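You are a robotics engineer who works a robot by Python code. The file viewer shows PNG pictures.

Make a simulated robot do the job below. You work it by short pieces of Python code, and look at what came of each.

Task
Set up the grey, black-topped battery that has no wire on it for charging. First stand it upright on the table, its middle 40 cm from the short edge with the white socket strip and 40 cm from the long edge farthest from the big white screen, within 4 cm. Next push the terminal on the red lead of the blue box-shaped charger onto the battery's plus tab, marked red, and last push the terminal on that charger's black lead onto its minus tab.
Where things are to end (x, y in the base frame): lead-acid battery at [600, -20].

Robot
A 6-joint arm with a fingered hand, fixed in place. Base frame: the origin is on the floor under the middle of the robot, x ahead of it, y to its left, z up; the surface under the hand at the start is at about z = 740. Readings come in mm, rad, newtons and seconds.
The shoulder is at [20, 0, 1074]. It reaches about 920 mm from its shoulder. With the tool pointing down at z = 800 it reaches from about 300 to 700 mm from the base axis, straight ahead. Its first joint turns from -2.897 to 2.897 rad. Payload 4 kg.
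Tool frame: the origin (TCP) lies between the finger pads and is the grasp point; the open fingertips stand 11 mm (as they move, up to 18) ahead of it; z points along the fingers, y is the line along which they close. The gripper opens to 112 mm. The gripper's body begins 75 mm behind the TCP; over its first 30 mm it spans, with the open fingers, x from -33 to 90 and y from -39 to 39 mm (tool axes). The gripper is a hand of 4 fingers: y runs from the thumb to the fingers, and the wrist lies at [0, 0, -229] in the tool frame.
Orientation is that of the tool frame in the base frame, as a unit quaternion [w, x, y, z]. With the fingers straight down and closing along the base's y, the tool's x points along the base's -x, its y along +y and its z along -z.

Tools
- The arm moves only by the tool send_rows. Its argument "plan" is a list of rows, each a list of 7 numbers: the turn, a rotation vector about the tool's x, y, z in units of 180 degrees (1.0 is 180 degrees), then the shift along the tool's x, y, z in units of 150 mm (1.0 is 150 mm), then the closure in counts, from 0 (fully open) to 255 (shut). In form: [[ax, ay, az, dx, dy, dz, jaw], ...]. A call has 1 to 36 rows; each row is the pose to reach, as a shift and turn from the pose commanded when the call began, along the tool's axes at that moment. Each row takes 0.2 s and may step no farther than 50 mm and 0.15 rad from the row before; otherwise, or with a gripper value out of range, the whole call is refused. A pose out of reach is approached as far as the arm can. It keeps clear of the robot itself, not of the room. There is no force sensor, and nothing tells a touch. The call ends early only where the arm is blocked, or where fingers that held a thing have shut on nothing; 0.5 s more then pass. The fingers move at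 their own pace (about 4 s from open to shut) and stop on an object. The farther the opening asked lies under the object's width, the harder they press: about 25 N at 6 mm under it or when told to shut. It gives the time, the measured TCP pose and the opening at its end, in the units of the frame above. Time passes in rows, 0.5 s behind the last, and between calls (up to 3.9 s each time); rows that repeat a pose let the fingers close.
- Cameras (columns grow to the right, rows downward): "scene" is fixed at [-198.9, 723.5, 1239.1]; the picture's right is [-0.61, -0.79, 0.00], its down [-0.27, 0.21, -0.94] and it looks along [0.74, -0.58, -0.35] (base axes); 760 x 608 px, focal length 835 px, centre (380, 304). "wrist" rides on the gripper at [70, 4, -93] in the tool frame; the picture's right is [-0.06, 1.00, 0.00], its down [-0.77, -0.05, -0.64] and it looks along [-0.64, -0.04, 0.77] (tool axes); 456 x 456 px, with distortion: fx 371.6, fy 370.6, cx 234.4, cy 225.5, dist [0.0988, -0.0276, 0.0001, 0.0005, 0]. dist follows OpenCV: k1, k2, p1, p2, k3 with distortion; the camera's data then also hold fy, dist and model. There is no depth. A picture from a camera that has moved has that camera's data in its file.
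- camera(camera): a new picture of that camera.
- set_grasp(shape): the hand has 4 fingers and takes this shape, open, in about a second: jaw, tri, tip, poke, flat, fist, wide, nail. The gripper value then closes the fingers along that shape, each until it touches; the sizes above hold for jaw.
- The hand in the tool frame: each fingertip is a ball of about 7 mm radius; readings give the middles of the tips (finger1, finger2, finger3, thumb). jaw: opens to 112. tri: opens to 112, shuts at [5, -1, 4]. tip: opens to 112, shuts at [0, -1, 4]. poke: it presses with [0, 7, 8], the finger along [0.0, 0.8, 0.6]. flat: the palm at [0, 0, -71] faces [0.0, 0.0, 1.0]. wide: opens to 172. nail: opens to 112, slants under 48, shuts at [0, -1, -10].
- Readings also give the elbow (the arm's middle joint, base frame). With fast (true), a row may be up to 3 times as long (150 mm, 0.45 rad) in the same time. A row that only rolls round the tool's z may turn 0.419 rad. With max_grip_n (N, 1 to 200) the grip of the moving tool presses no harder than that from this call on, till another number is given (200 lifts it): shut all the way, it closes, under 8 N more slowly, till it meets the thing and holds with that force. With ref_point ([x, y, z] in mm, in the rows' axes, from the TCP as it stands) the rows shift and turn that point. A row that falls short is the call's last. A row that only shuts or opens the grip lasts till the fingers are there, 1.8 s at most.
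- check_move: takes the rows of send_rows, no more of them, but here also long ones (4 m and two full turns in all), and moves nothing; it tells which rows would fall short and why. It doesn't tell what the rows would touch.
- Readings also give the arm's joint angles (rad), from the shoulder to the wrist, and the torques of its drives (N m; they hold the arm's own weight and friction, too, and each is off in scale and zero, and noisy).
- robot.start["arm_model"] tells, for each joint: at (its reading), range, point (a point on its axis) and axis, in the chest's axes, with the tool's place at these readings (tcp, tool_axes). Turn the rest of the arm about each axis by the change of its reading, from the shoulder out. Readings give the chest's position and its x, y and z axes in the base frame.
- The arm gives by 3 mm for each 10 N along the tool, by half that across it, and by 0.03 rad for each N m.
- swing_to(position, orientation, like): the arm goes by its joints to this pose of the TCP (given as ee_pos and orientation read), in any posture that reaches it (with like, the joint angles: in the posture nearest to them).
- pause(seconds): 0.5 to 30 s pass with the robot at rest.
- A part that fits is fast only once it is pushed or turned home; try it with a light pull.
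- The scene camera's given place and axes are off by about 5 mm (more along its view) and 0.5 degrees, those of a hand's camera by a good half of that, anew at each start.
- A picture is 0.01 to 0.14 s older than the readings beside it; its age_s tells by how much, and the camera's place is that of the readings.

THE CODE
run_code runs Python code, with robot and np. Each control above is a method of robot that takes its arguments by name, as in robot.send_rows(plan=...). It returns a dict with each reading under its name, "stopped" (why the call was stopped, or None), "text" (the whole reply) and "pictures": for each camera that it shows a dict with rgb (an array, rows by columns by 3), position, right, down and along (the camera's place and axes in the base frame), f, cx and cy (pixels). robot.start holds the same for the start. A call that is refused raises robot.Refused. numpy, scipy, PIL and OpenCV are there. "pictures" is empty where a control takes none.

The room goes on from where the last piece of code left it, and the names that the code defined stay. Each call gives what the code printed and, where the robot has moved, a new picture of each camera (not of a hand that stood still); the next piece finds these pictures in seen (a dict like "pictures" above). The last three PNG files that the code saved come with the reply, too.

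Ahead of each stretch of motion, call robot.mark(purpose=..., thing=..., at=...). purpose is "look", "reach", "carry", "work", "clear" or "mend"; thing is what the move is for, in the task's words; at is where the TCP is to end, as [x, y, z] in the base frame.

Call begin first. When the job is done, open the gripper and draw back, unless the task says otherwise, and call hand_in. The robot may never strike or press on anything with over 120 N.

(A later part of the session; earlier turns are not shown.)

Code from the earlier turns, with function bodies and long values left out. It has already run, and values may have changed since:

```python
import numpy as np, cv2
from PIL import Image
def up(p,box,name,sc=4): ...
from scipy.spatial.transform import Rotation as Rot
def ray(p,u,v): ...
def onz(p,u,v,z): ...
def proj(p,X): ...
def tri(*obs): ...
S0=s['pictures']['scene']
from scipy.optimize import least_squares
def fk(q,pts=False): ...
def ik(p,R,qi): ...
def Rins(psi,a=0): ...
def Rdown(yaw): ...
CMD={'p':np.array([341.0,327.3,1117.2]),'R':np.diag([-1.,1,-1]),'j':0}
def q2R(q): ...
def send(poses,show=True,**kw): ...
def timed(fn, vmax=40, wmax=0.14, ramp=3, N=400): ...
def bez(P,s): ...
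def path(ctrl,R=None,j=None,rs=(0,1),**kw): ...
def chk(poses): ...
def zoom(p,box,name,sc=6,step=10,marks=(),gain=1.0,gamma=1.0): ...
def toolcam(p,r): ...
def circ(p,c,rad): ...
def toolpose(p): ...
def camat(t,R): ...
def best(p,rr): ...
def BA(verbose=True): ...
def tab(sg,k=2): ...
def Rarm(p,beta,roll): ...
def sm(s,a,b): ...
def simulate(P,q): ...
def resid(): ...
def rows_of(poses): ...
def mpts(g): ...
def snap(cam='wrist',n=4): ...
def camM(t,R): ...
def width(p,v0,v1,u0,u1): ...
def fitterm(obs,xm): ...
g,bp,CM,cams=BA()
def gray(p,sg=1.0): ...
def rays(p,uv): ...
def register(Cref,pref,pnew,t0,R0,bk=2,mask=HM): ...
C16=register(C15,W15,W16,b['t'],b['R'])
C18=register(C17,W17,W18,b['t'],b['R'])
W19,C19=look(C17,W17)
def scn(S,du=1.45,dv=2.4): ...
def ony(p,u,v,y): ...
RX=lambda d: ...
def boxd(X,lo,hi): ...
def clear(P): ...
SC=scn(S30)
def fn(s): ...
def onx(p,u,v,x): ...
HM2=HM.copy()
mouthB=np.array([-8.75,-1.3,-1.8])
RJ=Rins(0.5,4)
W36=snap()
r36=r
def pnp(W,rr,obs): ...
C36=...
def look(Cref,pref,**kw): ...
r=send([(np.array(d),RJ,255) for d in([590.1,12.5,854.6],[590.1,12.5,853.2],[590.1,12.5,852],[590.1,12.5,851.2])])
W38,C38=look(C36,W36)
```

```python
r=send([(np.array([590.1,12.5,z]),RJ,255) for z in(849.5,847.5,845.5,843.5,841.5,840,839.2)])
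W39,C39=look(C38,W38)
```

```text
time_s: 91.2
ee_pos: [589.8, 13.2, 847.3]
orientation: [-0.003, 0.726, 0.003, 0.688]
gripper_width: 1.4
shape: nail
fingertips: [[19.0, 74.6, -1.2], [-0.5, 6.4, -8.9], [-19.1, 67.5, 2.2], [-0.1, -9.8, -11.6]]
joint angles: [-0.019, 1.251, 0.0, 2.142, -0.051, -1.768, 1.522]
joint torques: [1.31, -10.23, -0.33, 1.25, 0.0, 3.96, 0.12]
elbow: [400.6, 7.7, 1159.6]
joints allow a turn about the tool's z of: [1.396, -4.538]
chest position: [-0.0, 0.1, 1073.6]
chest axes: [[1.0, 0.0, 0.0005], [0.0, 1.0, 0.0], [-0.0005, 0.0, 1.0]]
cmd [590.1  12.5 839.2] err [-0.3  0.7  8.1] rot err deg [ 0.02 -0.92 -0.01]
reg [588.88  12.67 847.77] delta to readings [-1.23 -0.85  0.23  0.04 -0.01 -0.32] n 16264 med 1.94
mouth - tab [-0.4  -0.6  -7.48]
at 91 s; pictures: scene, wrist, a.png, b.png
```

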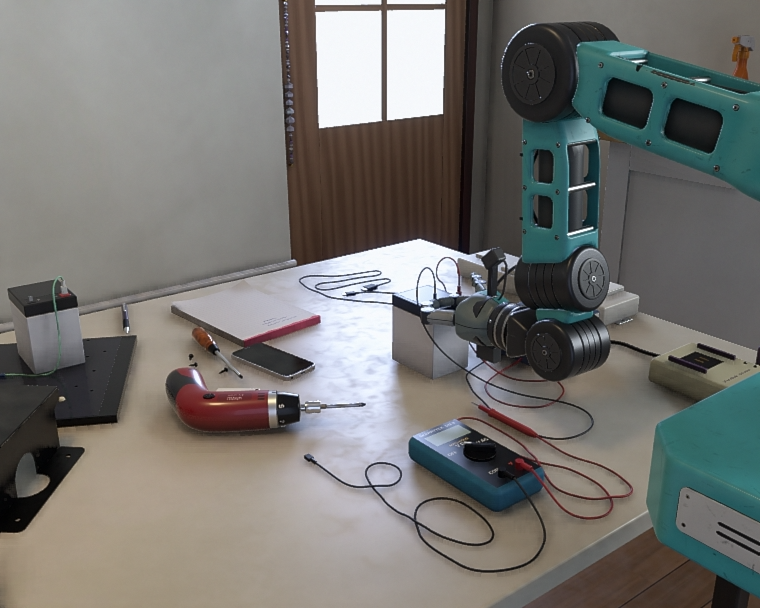

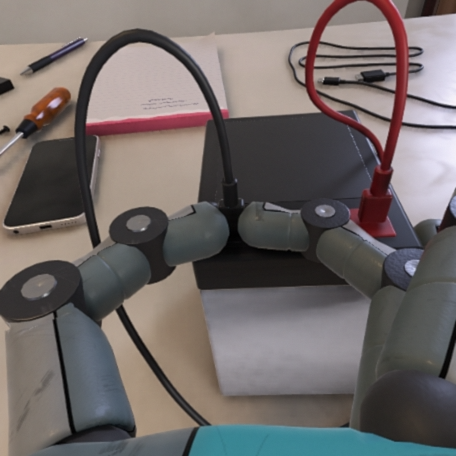

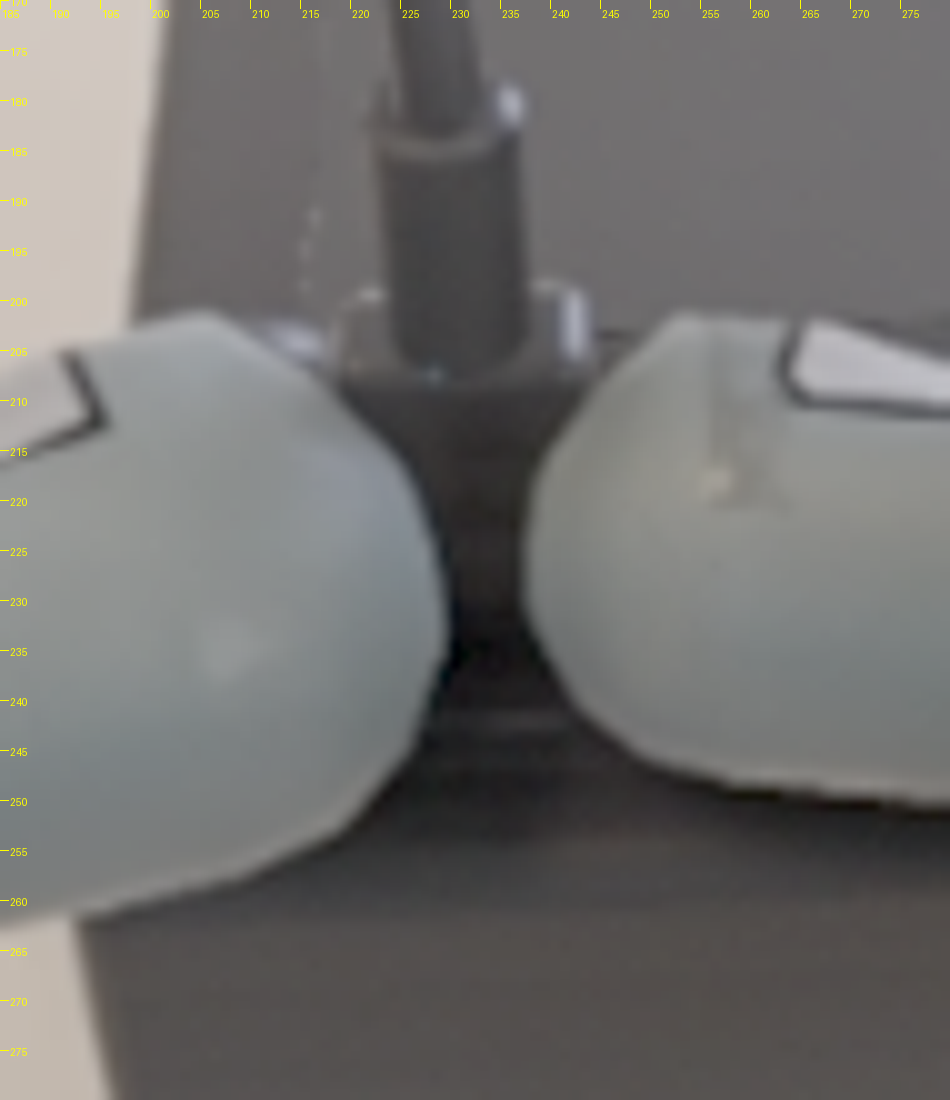

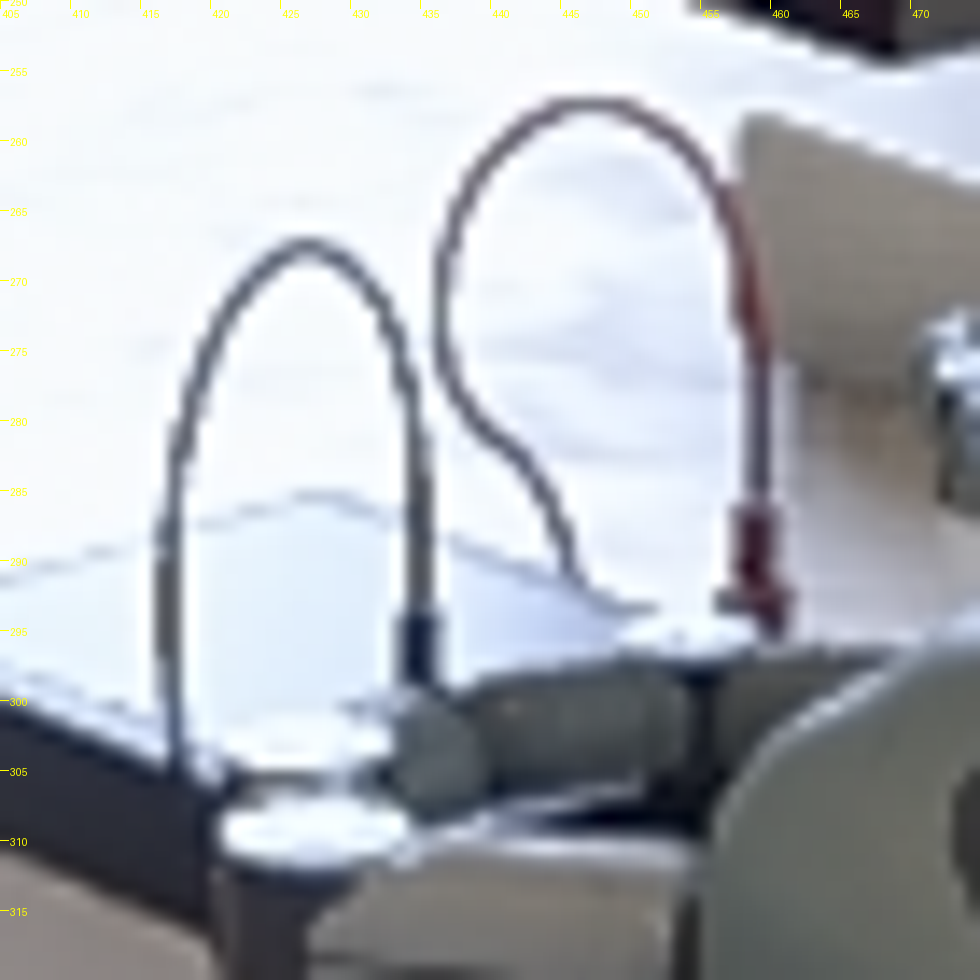

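```python
r=send([(np.array([590.0,12.5,z]),RJ,255) for z in(842,845.5,847.6,848.8)])
W40,C40=look(C38,W38)
```

```text
time_s: 92.3
ee_pos: [589.9, 13.1, 848.9]
orientation: [-0.003, 0.731, 0.003, 0.683]
gripper_width: 1.1
shape: nail
fingertips: [[19.0, 74.6, -1.2], [-0.5, 6.4, -8.9], [-19.1, 67.5, 2.2], [-0.1, -9.8, -11.6]]
joint angles: [-0.019, 1.239, 0.0, 2.15, -0.058, -1.752, 1.517]
joint torques: [0.55, -22.86, -0.52, -1.74, -0.09, -0.83, 0.11]
elbow: [402.0, 5.2, 1163.3]
joints allow a turn about the tool's z of: [1.396, -4.538]
chest position: [0.4, 0.1, 1073.6]
chest axes: [[1.0, 0.0, 0.0001], [0.0, 1.0, 0.0], [-0.0001, 0.0, 1.0]]
cmd [590.   12.5 848.8] err [-0.1  0.6  0.1] rot err deg [ 0.02 -0.11 -0.01]
reg [588.52  13.01 849.18] delta to readings [-1.45 -0.68  0.16  0.04 -0.05 -0.35] n 16855 med 2.6
mouth - tab [-0.86 -0.25 -6.05]
at 92 s; pictures: scene, wrist, a.png, b.png
```

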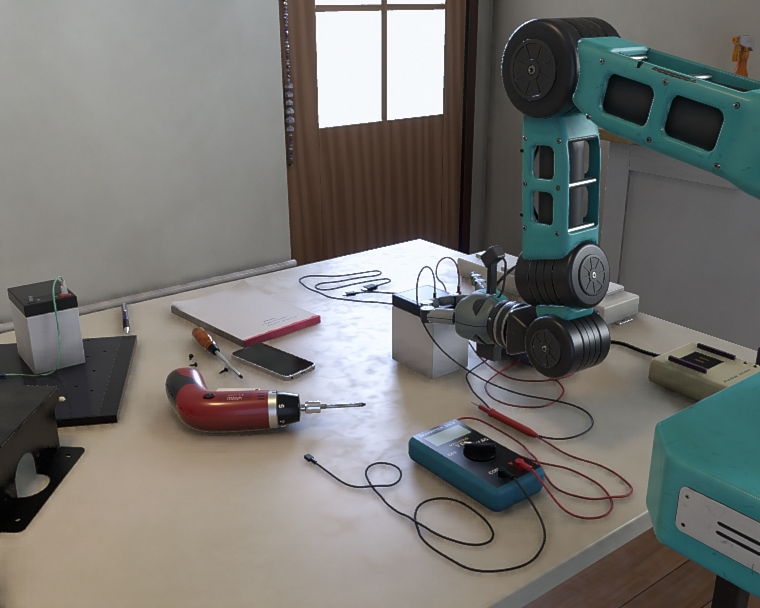

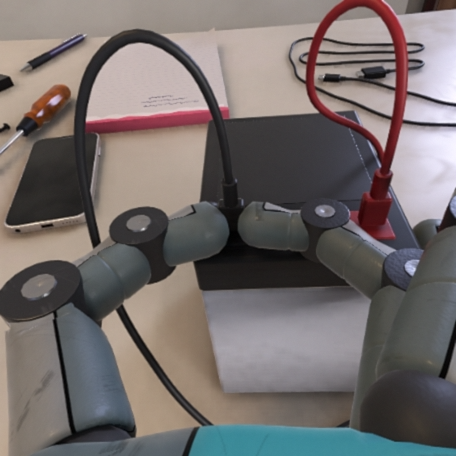

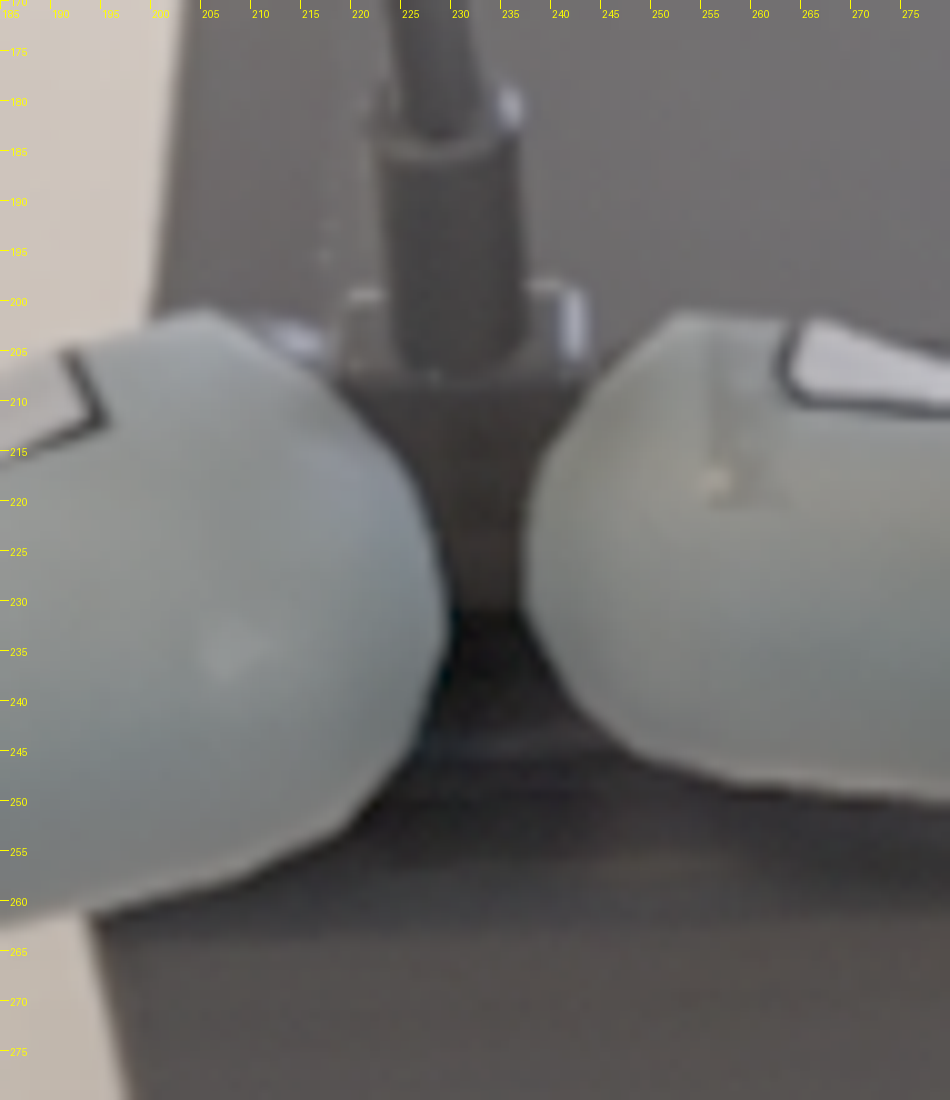

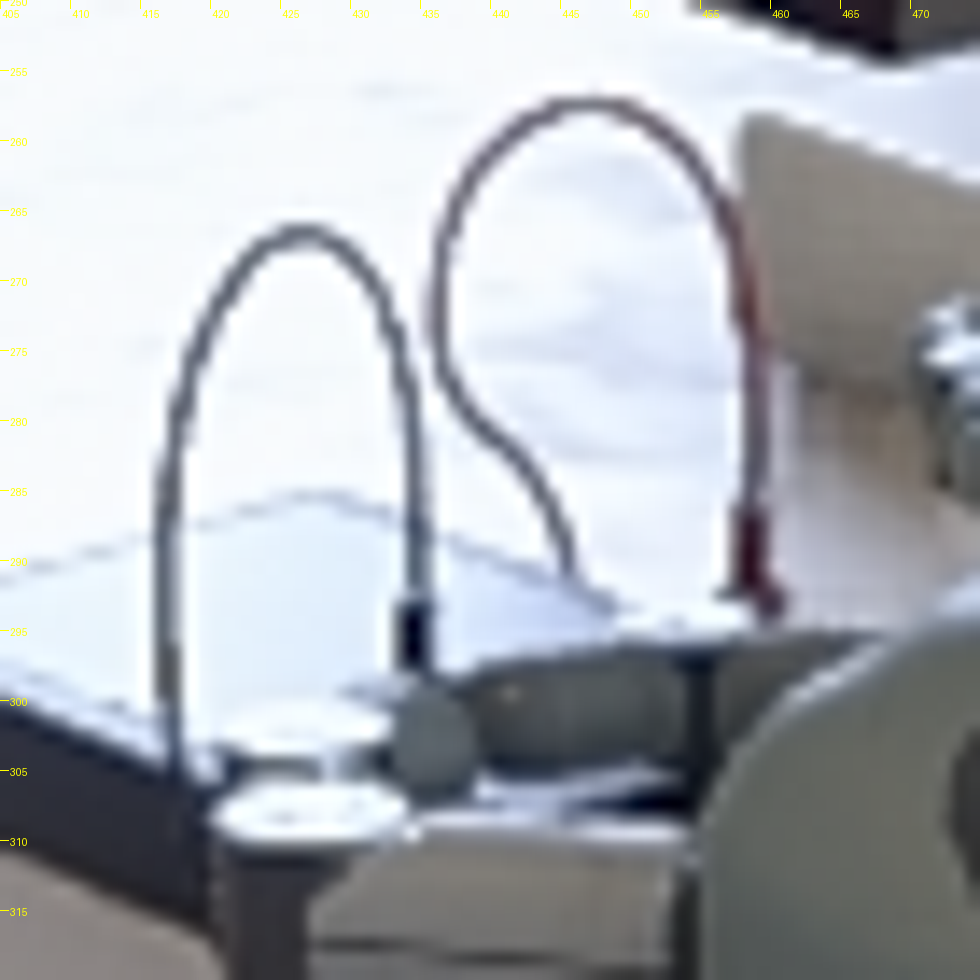

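```python
r=send([(np.array([589.9,12.5,849.7]),RJ,255)])
W41,C41=look(C40,W40)
```

```text
time_s: 92.6
ee_pos: [589.9, 13.2, 849.0]
orientation: [-0.003, 0.731, 0.003, 0.683]
gripper_width: 1.0
shape: nail
fingertips: [[19.0, 74.6, -1.2], [-0.5, 6.4, -8.9], [-19.1, 67.5, 2.2], [-0.1, -9.8, -11.6]]
joint angles: [-0.019, 1.239, 0.0, 2.152, -0.059, -1.752, 1.515]
joint torques: [0.08, -23.97, -0.38, -0.63, -0.15, -1.33, 0.12]
elbow: [402.0, 5.2, 1163.3]
joints allow a turn about the tool's z of: [1.396, -4.538]
chest position: [0.6, 0.1, 1073.6]
chest axes: [[1.0, 0.0, -0.0001], [0.0, 1.0, 0.0], [0.0001, 0.0, 1.0]]
cmd [589.9  12.5 849.7] err [ 0.   0.7 -0.7] rot err deg [ 0.02 -0.11 -0.01]
reg [588.42  13.03 849.21] delta to readings [-1.34 -0.7   0.29  0.07 -0.13 -0.35] n 16591 med 1.03
mouth - tab [-0.96 -0.23 -6.01]
at 93 s; pictures: scene, wrist, a.png, b.png
```

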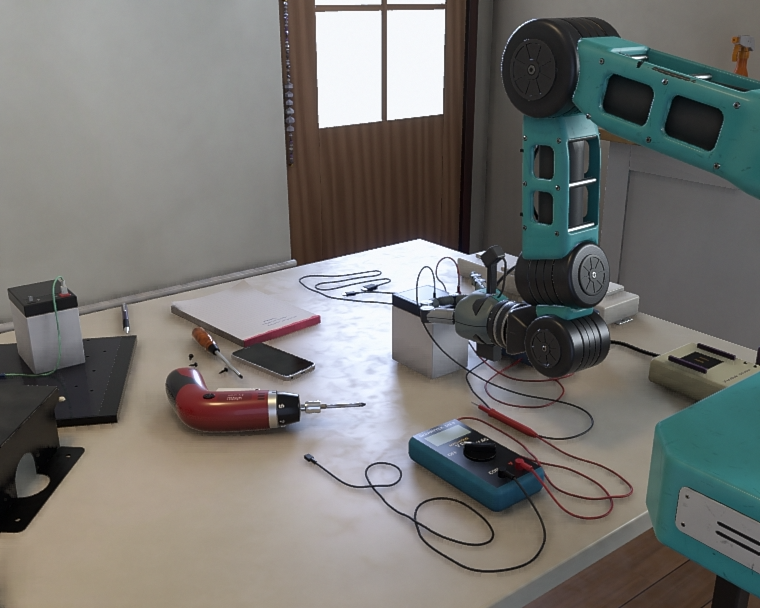

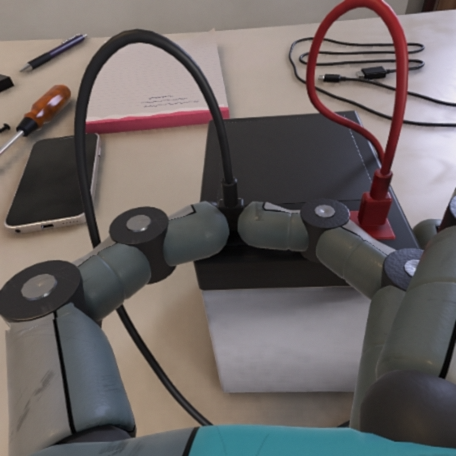

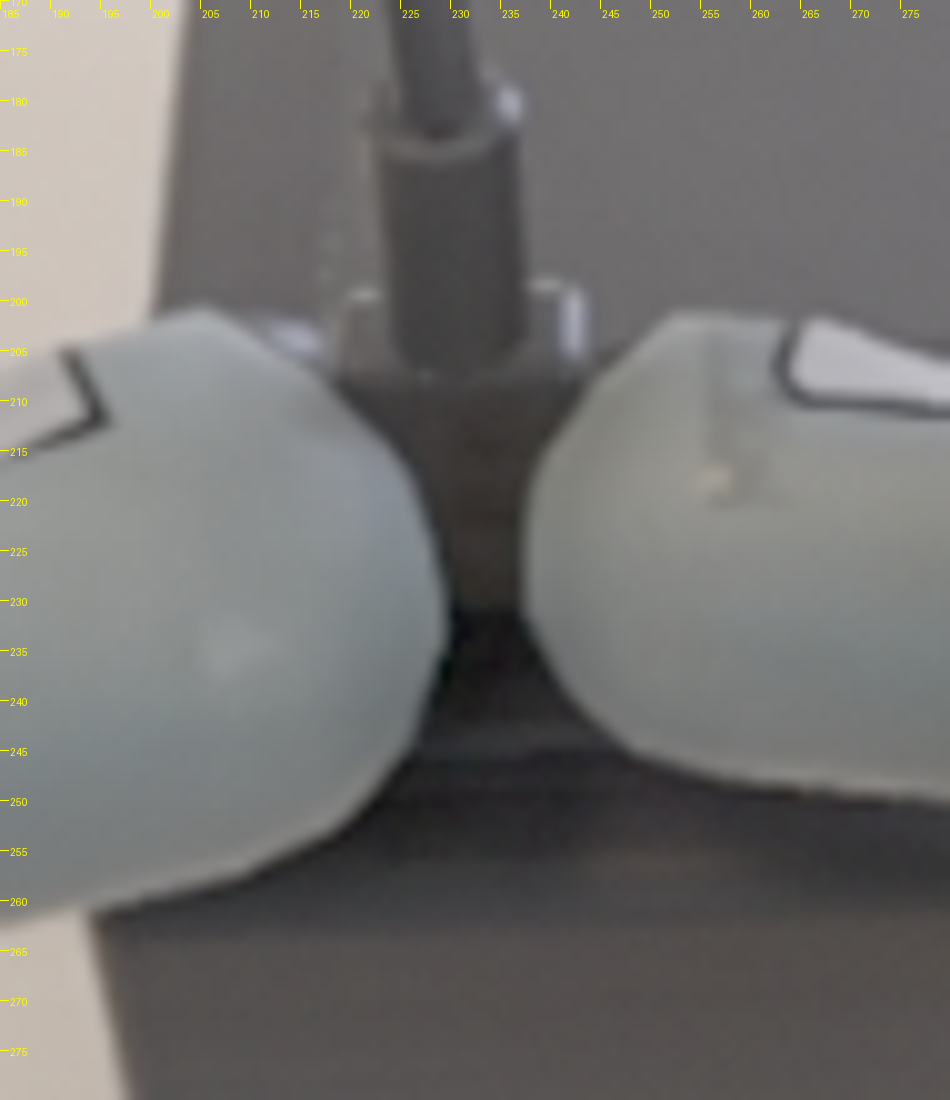

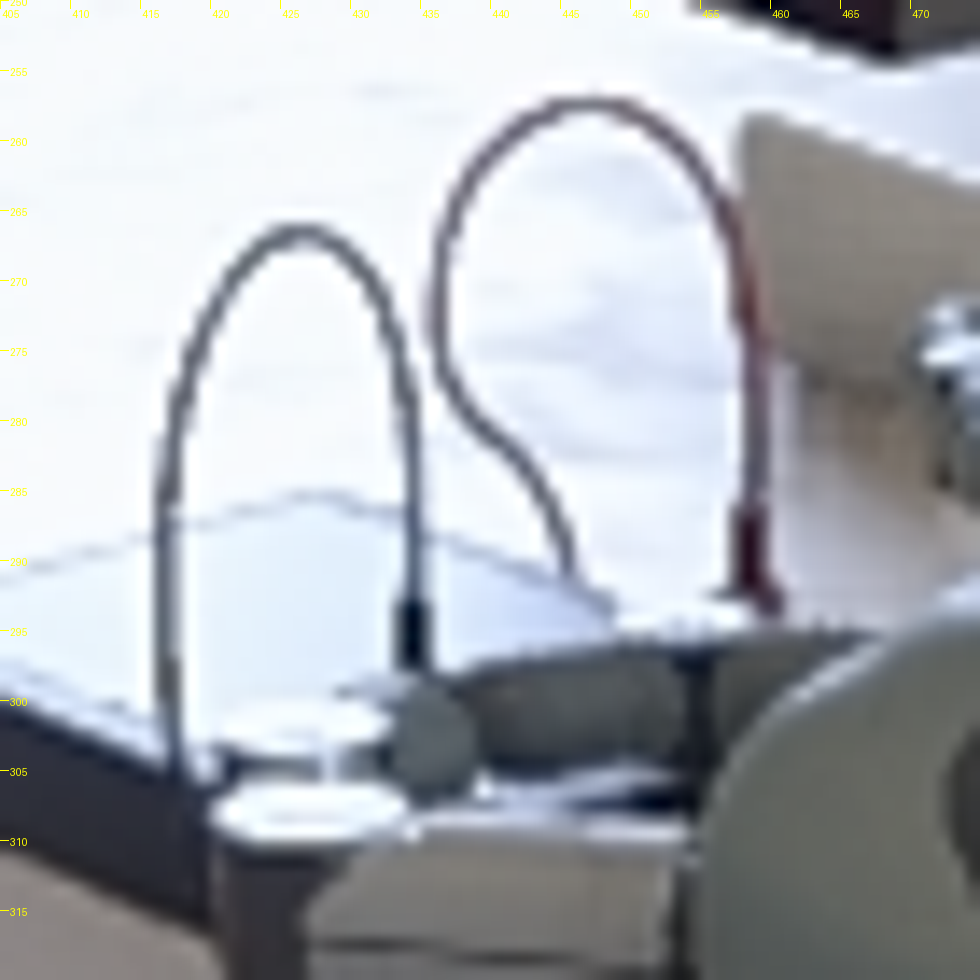

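```python
pb=np.array([515,10,935.])
robot.mark(purpose='clear',thing="black lead's terminal on the minus tab",at=list(pb))
p1=np.array([589.8,12.5,848.4])
r=send([(p1,RJ,255),(p1,RJ,222)],show=False)
pa=CMD['p'].copy();dR=Rot.from_matrix(RJ@Rarm(pa,86,180).T).as_rotvec()
def fn(s):
    p=bez([pa,[560,12.5,850],[535,12,880],pb],s)
    return p,Rot.from_rotvec(dR*(1-sm(s,0,.35))).as_matrix()@Rarm(p,86-26*sm(s,.3,1),180),(222 if s<.6 else 0)
P=timed(fn,vmax=13,wmax=.08,ramp=3)
simulate(P,np.array(r['joint angles']));chk(P)
r=send(P,max_grip_n=200)
```

```text
[586.  12. 849.] [-0.02  1.24  0.    2.16 -0.05 -1.76  1.52] 0.0 wrist [357.  10. 865.] cam [498.   7. 925.]
[577.  12. 851.] [-0.02  1.24  0.    2.19 -0.03 -1.79  1.54] 0.0 wrist [349.   9. 867.] cam [490.   7. 927.]
[566.  12. 856.] [-0.02  1.23  0.    2.24 -0.01 -1.82  1.57] 0.0 wrist [338.   8. 872.] cam [479.   6. 933.]
[556.  12. 864.] [-0.02  1.19  0.    2.29 -0.   -1.82  1.57] 0.0 wrist [329.   7. 886.] cam [471.   6. 943.]
[548.  12. 873.] [-0.02  1.12  0.    2.35 -0.   -1.74  1.57] 0.0 wrist [322.   7. 912.] cam [469.   6. 958.]
[541.  12. 881.] [-0.02  1.05  0.    2.4  -0.   -1.63  1.57] 0.0 wrist [320.   7. 937.] cam [469.   6. 972.]
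[536.  11. 890.] [-0.02  0.97  0.    2.44 -0.   -1.51  1.57] 0.0 wrist [319.   7. 963.] cam [471.   6. 986.]
[530.  11. 900.] [-0.02  0.88  0.    2.46 -0.   -1.37  1.57] 0.0 wrist [320.   7. 990.] cam [ 473.    6. 1001.]
[524.  11. 912.] [-0.02  0.8   0.    2.48  0.   -1.24  1.57] 0.0 wrist [ 320.    6. 1015.] cam [ 474.    5. 1016.]
[520.  10. 923.] [-0.02  0.73  0.    2.49  0.   -1.14  1.57] 0.0 wrist [ 320.    6. 1035.] cam [ 473.    5. 1029.]
[516.  10. 931.] [-0.02  0.7   0.    2.5   0.   -1.1   1.57] 0.0 wrist [ 318.    6. 1045.] cam [ 471.    5. 1038.]
[515.  10. 935.] [-0.02  0.68  0.    2.51  0.   -1.09  1.57] 0.0 wrist [ 317.    6. 1049.] cam [ 470.    5. 1042.]
12 every row is in reach
fingertips at the last pose, as now bent (base frame): [[520.0, -73.0, 955.0], [506.0, -4.0, 940.0], [498.0, -77.0, 924.0], [505.0, 26.0, 941.0]]
time_s: 96.8
ee_pos: [513.6, 9.9, 935.2]
orientation: [-0.004, 0.867, 0.009, 0.499]
gripper_width: 109.6
shape: nail
fingertips: [[19.0, 83.4, -6.8], [-0.2, 61.7, 3.6], [-18.6, 86.8, -11.0], [-0.2, -61.4, 3.7]]
joint angles: [-0.023, 0.681, 0.0, 2.51, 0.009, -1.098, 1.578]
joint torques: [0.3, -17.6, -0.45, -1.49, -0.09, -0.68, 0.08]
elbow: [293.7, 3.8, 1354.0]
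joints allow a turn about the tool's z of: [1.396, -4.538]
chest position: [0.5, 0.1, 1073.6]
chest axes: [[1.0, 0.0, 0.0], [0.0, 1.0, 0.0], [0.0, 0.0, 1.0]]
cmd [515.  10. 935.] err [-1.4 -0.1  0.2] rot err deg [-0.12  0.15 -0.04]
at 97 s; pictures: scene, wrist
```

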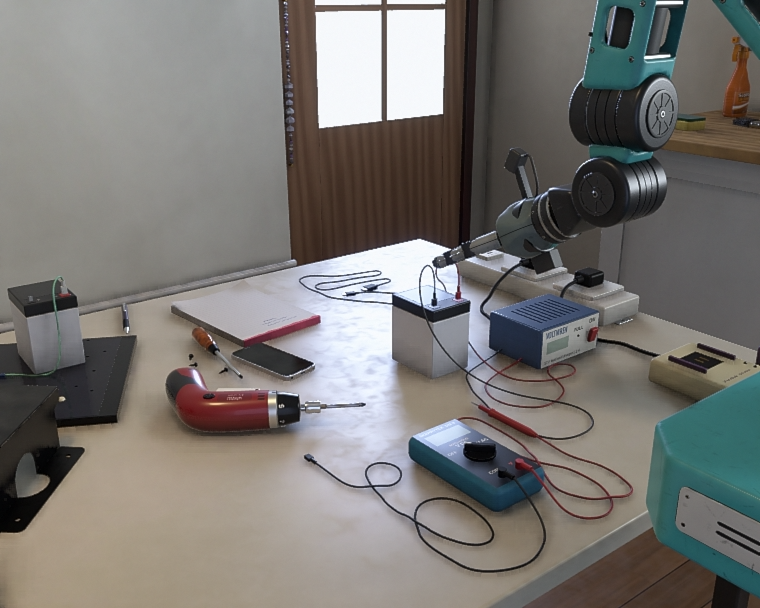

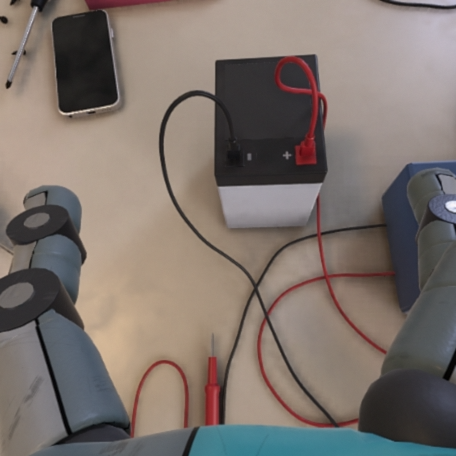

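```python
W42=snap();S42=snap('scene');b=best(W42,r);M42=camM(b['t'],b['R'])
cs=[onz(M42,*x,839.5) for x in((215.5,60),(317,54.5),(327.5,173),(214.3,177))];c=np.mean(cs,0);print(cs,c,np.linalg.norm(c[:2]-[600,-20]))
zoom(W42,(195,110,345,200),'a.png',8,gamma=.55)
d=np.abs(S42['rgb']-S0['rgb'].astype(float)).mean(2);Image.fromarray(np.clip(d*4,0,255).astype(np.uint8)).resize((1520,1216)).save('b.png')
zoom(S42,(380,240,640,450),'c.png',5,gamma=.8)
```

```text
[array([662.95,  26.52, 839.5 ]), array([662.45, -41.97, 839.5 ]), array([573.82, -41.2 , 839.5 ]), array([574.24,  27.3 , 839.5 ])] [618.36  -7.34 839.5 ] 22.30541656746389
at 97 s; pictures: a.png, b.png, c.png
```

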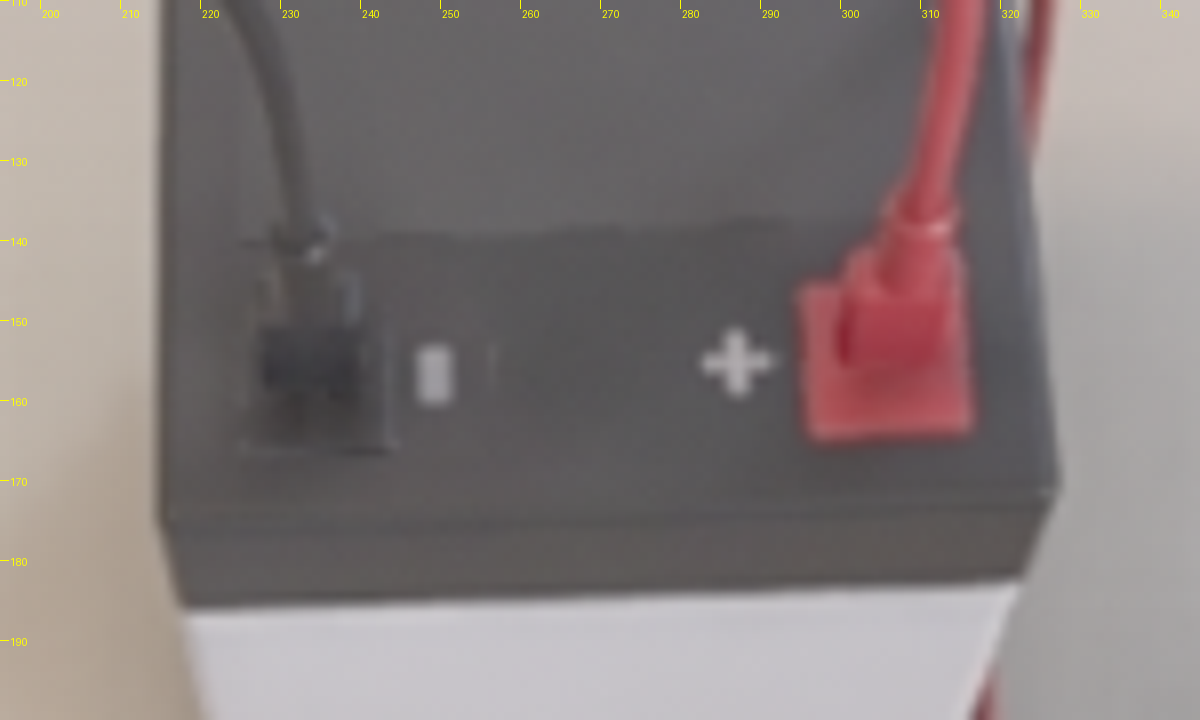

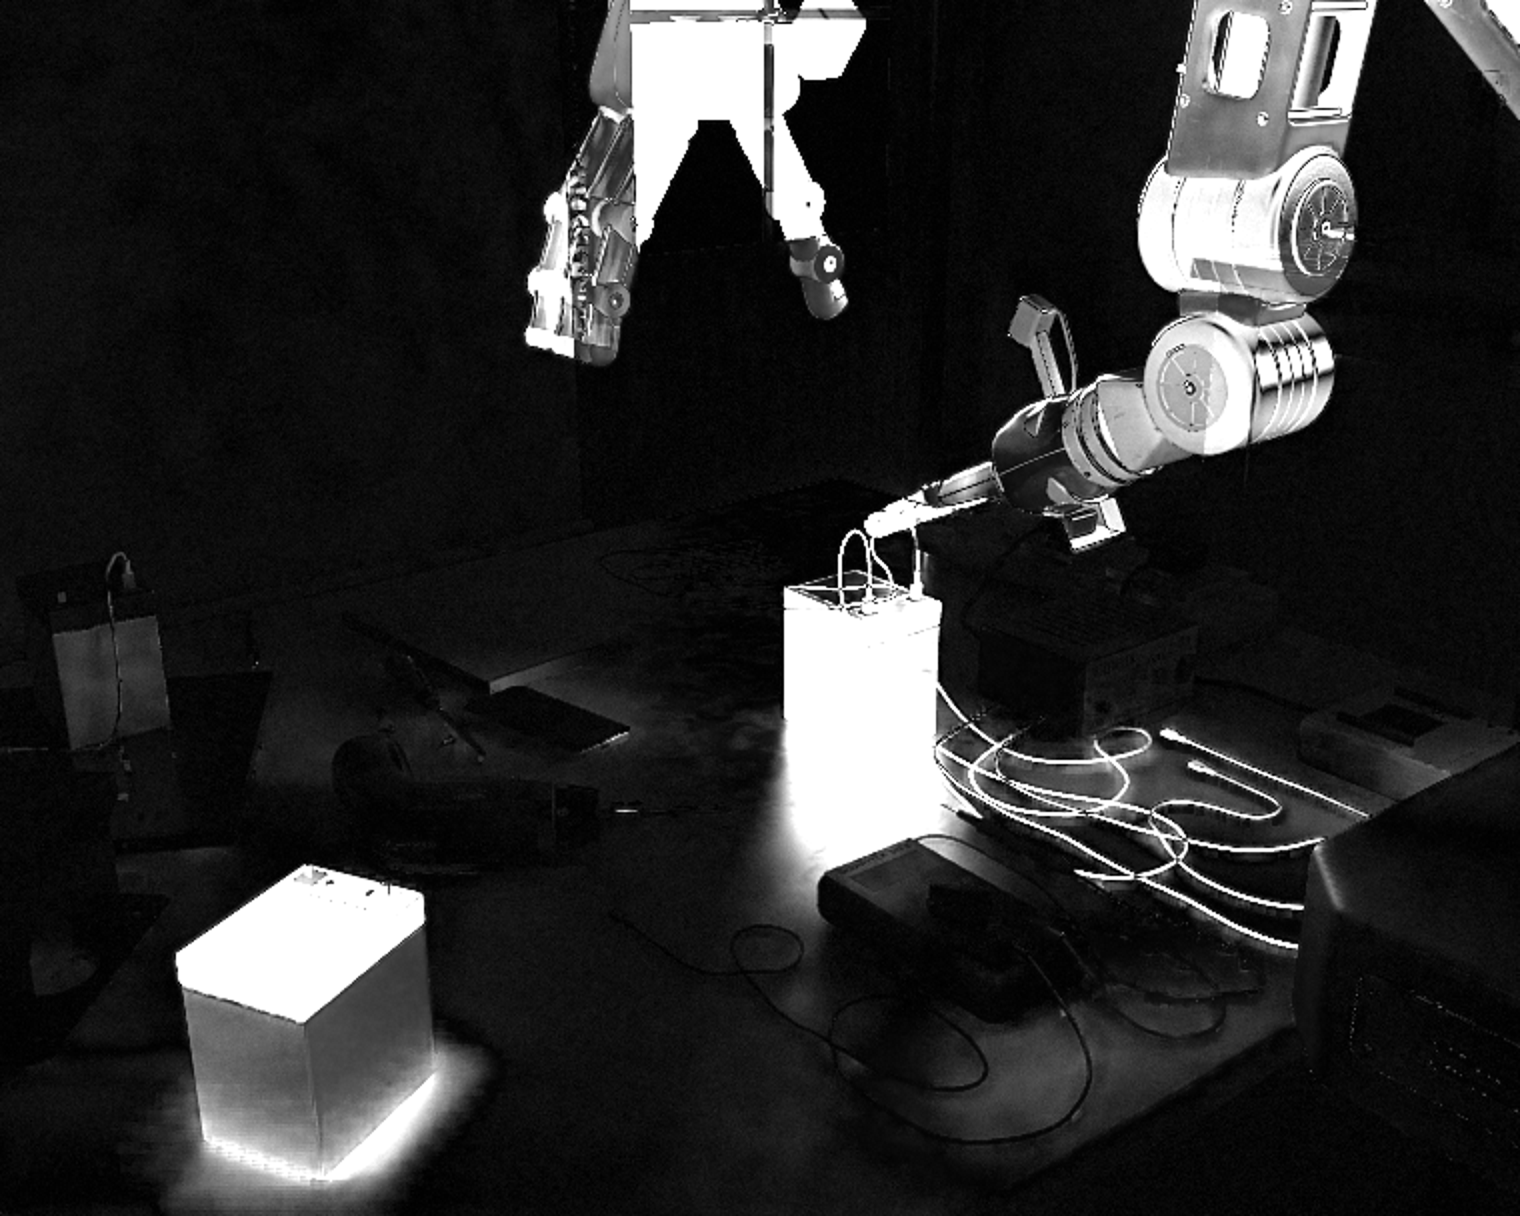

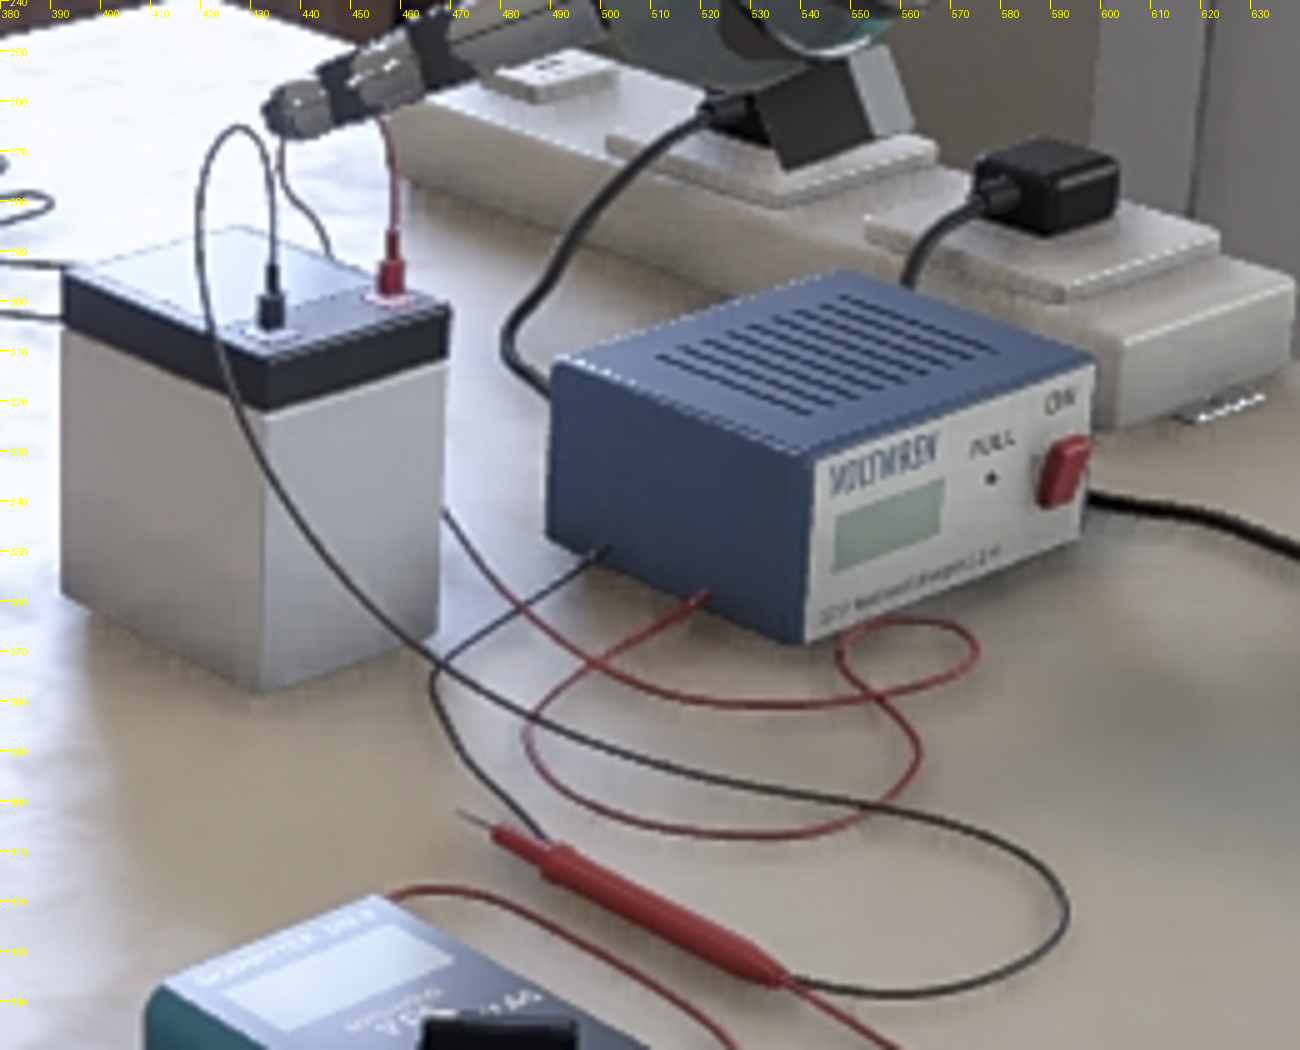

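Request:
hand_in()

```text
Handed in.
```

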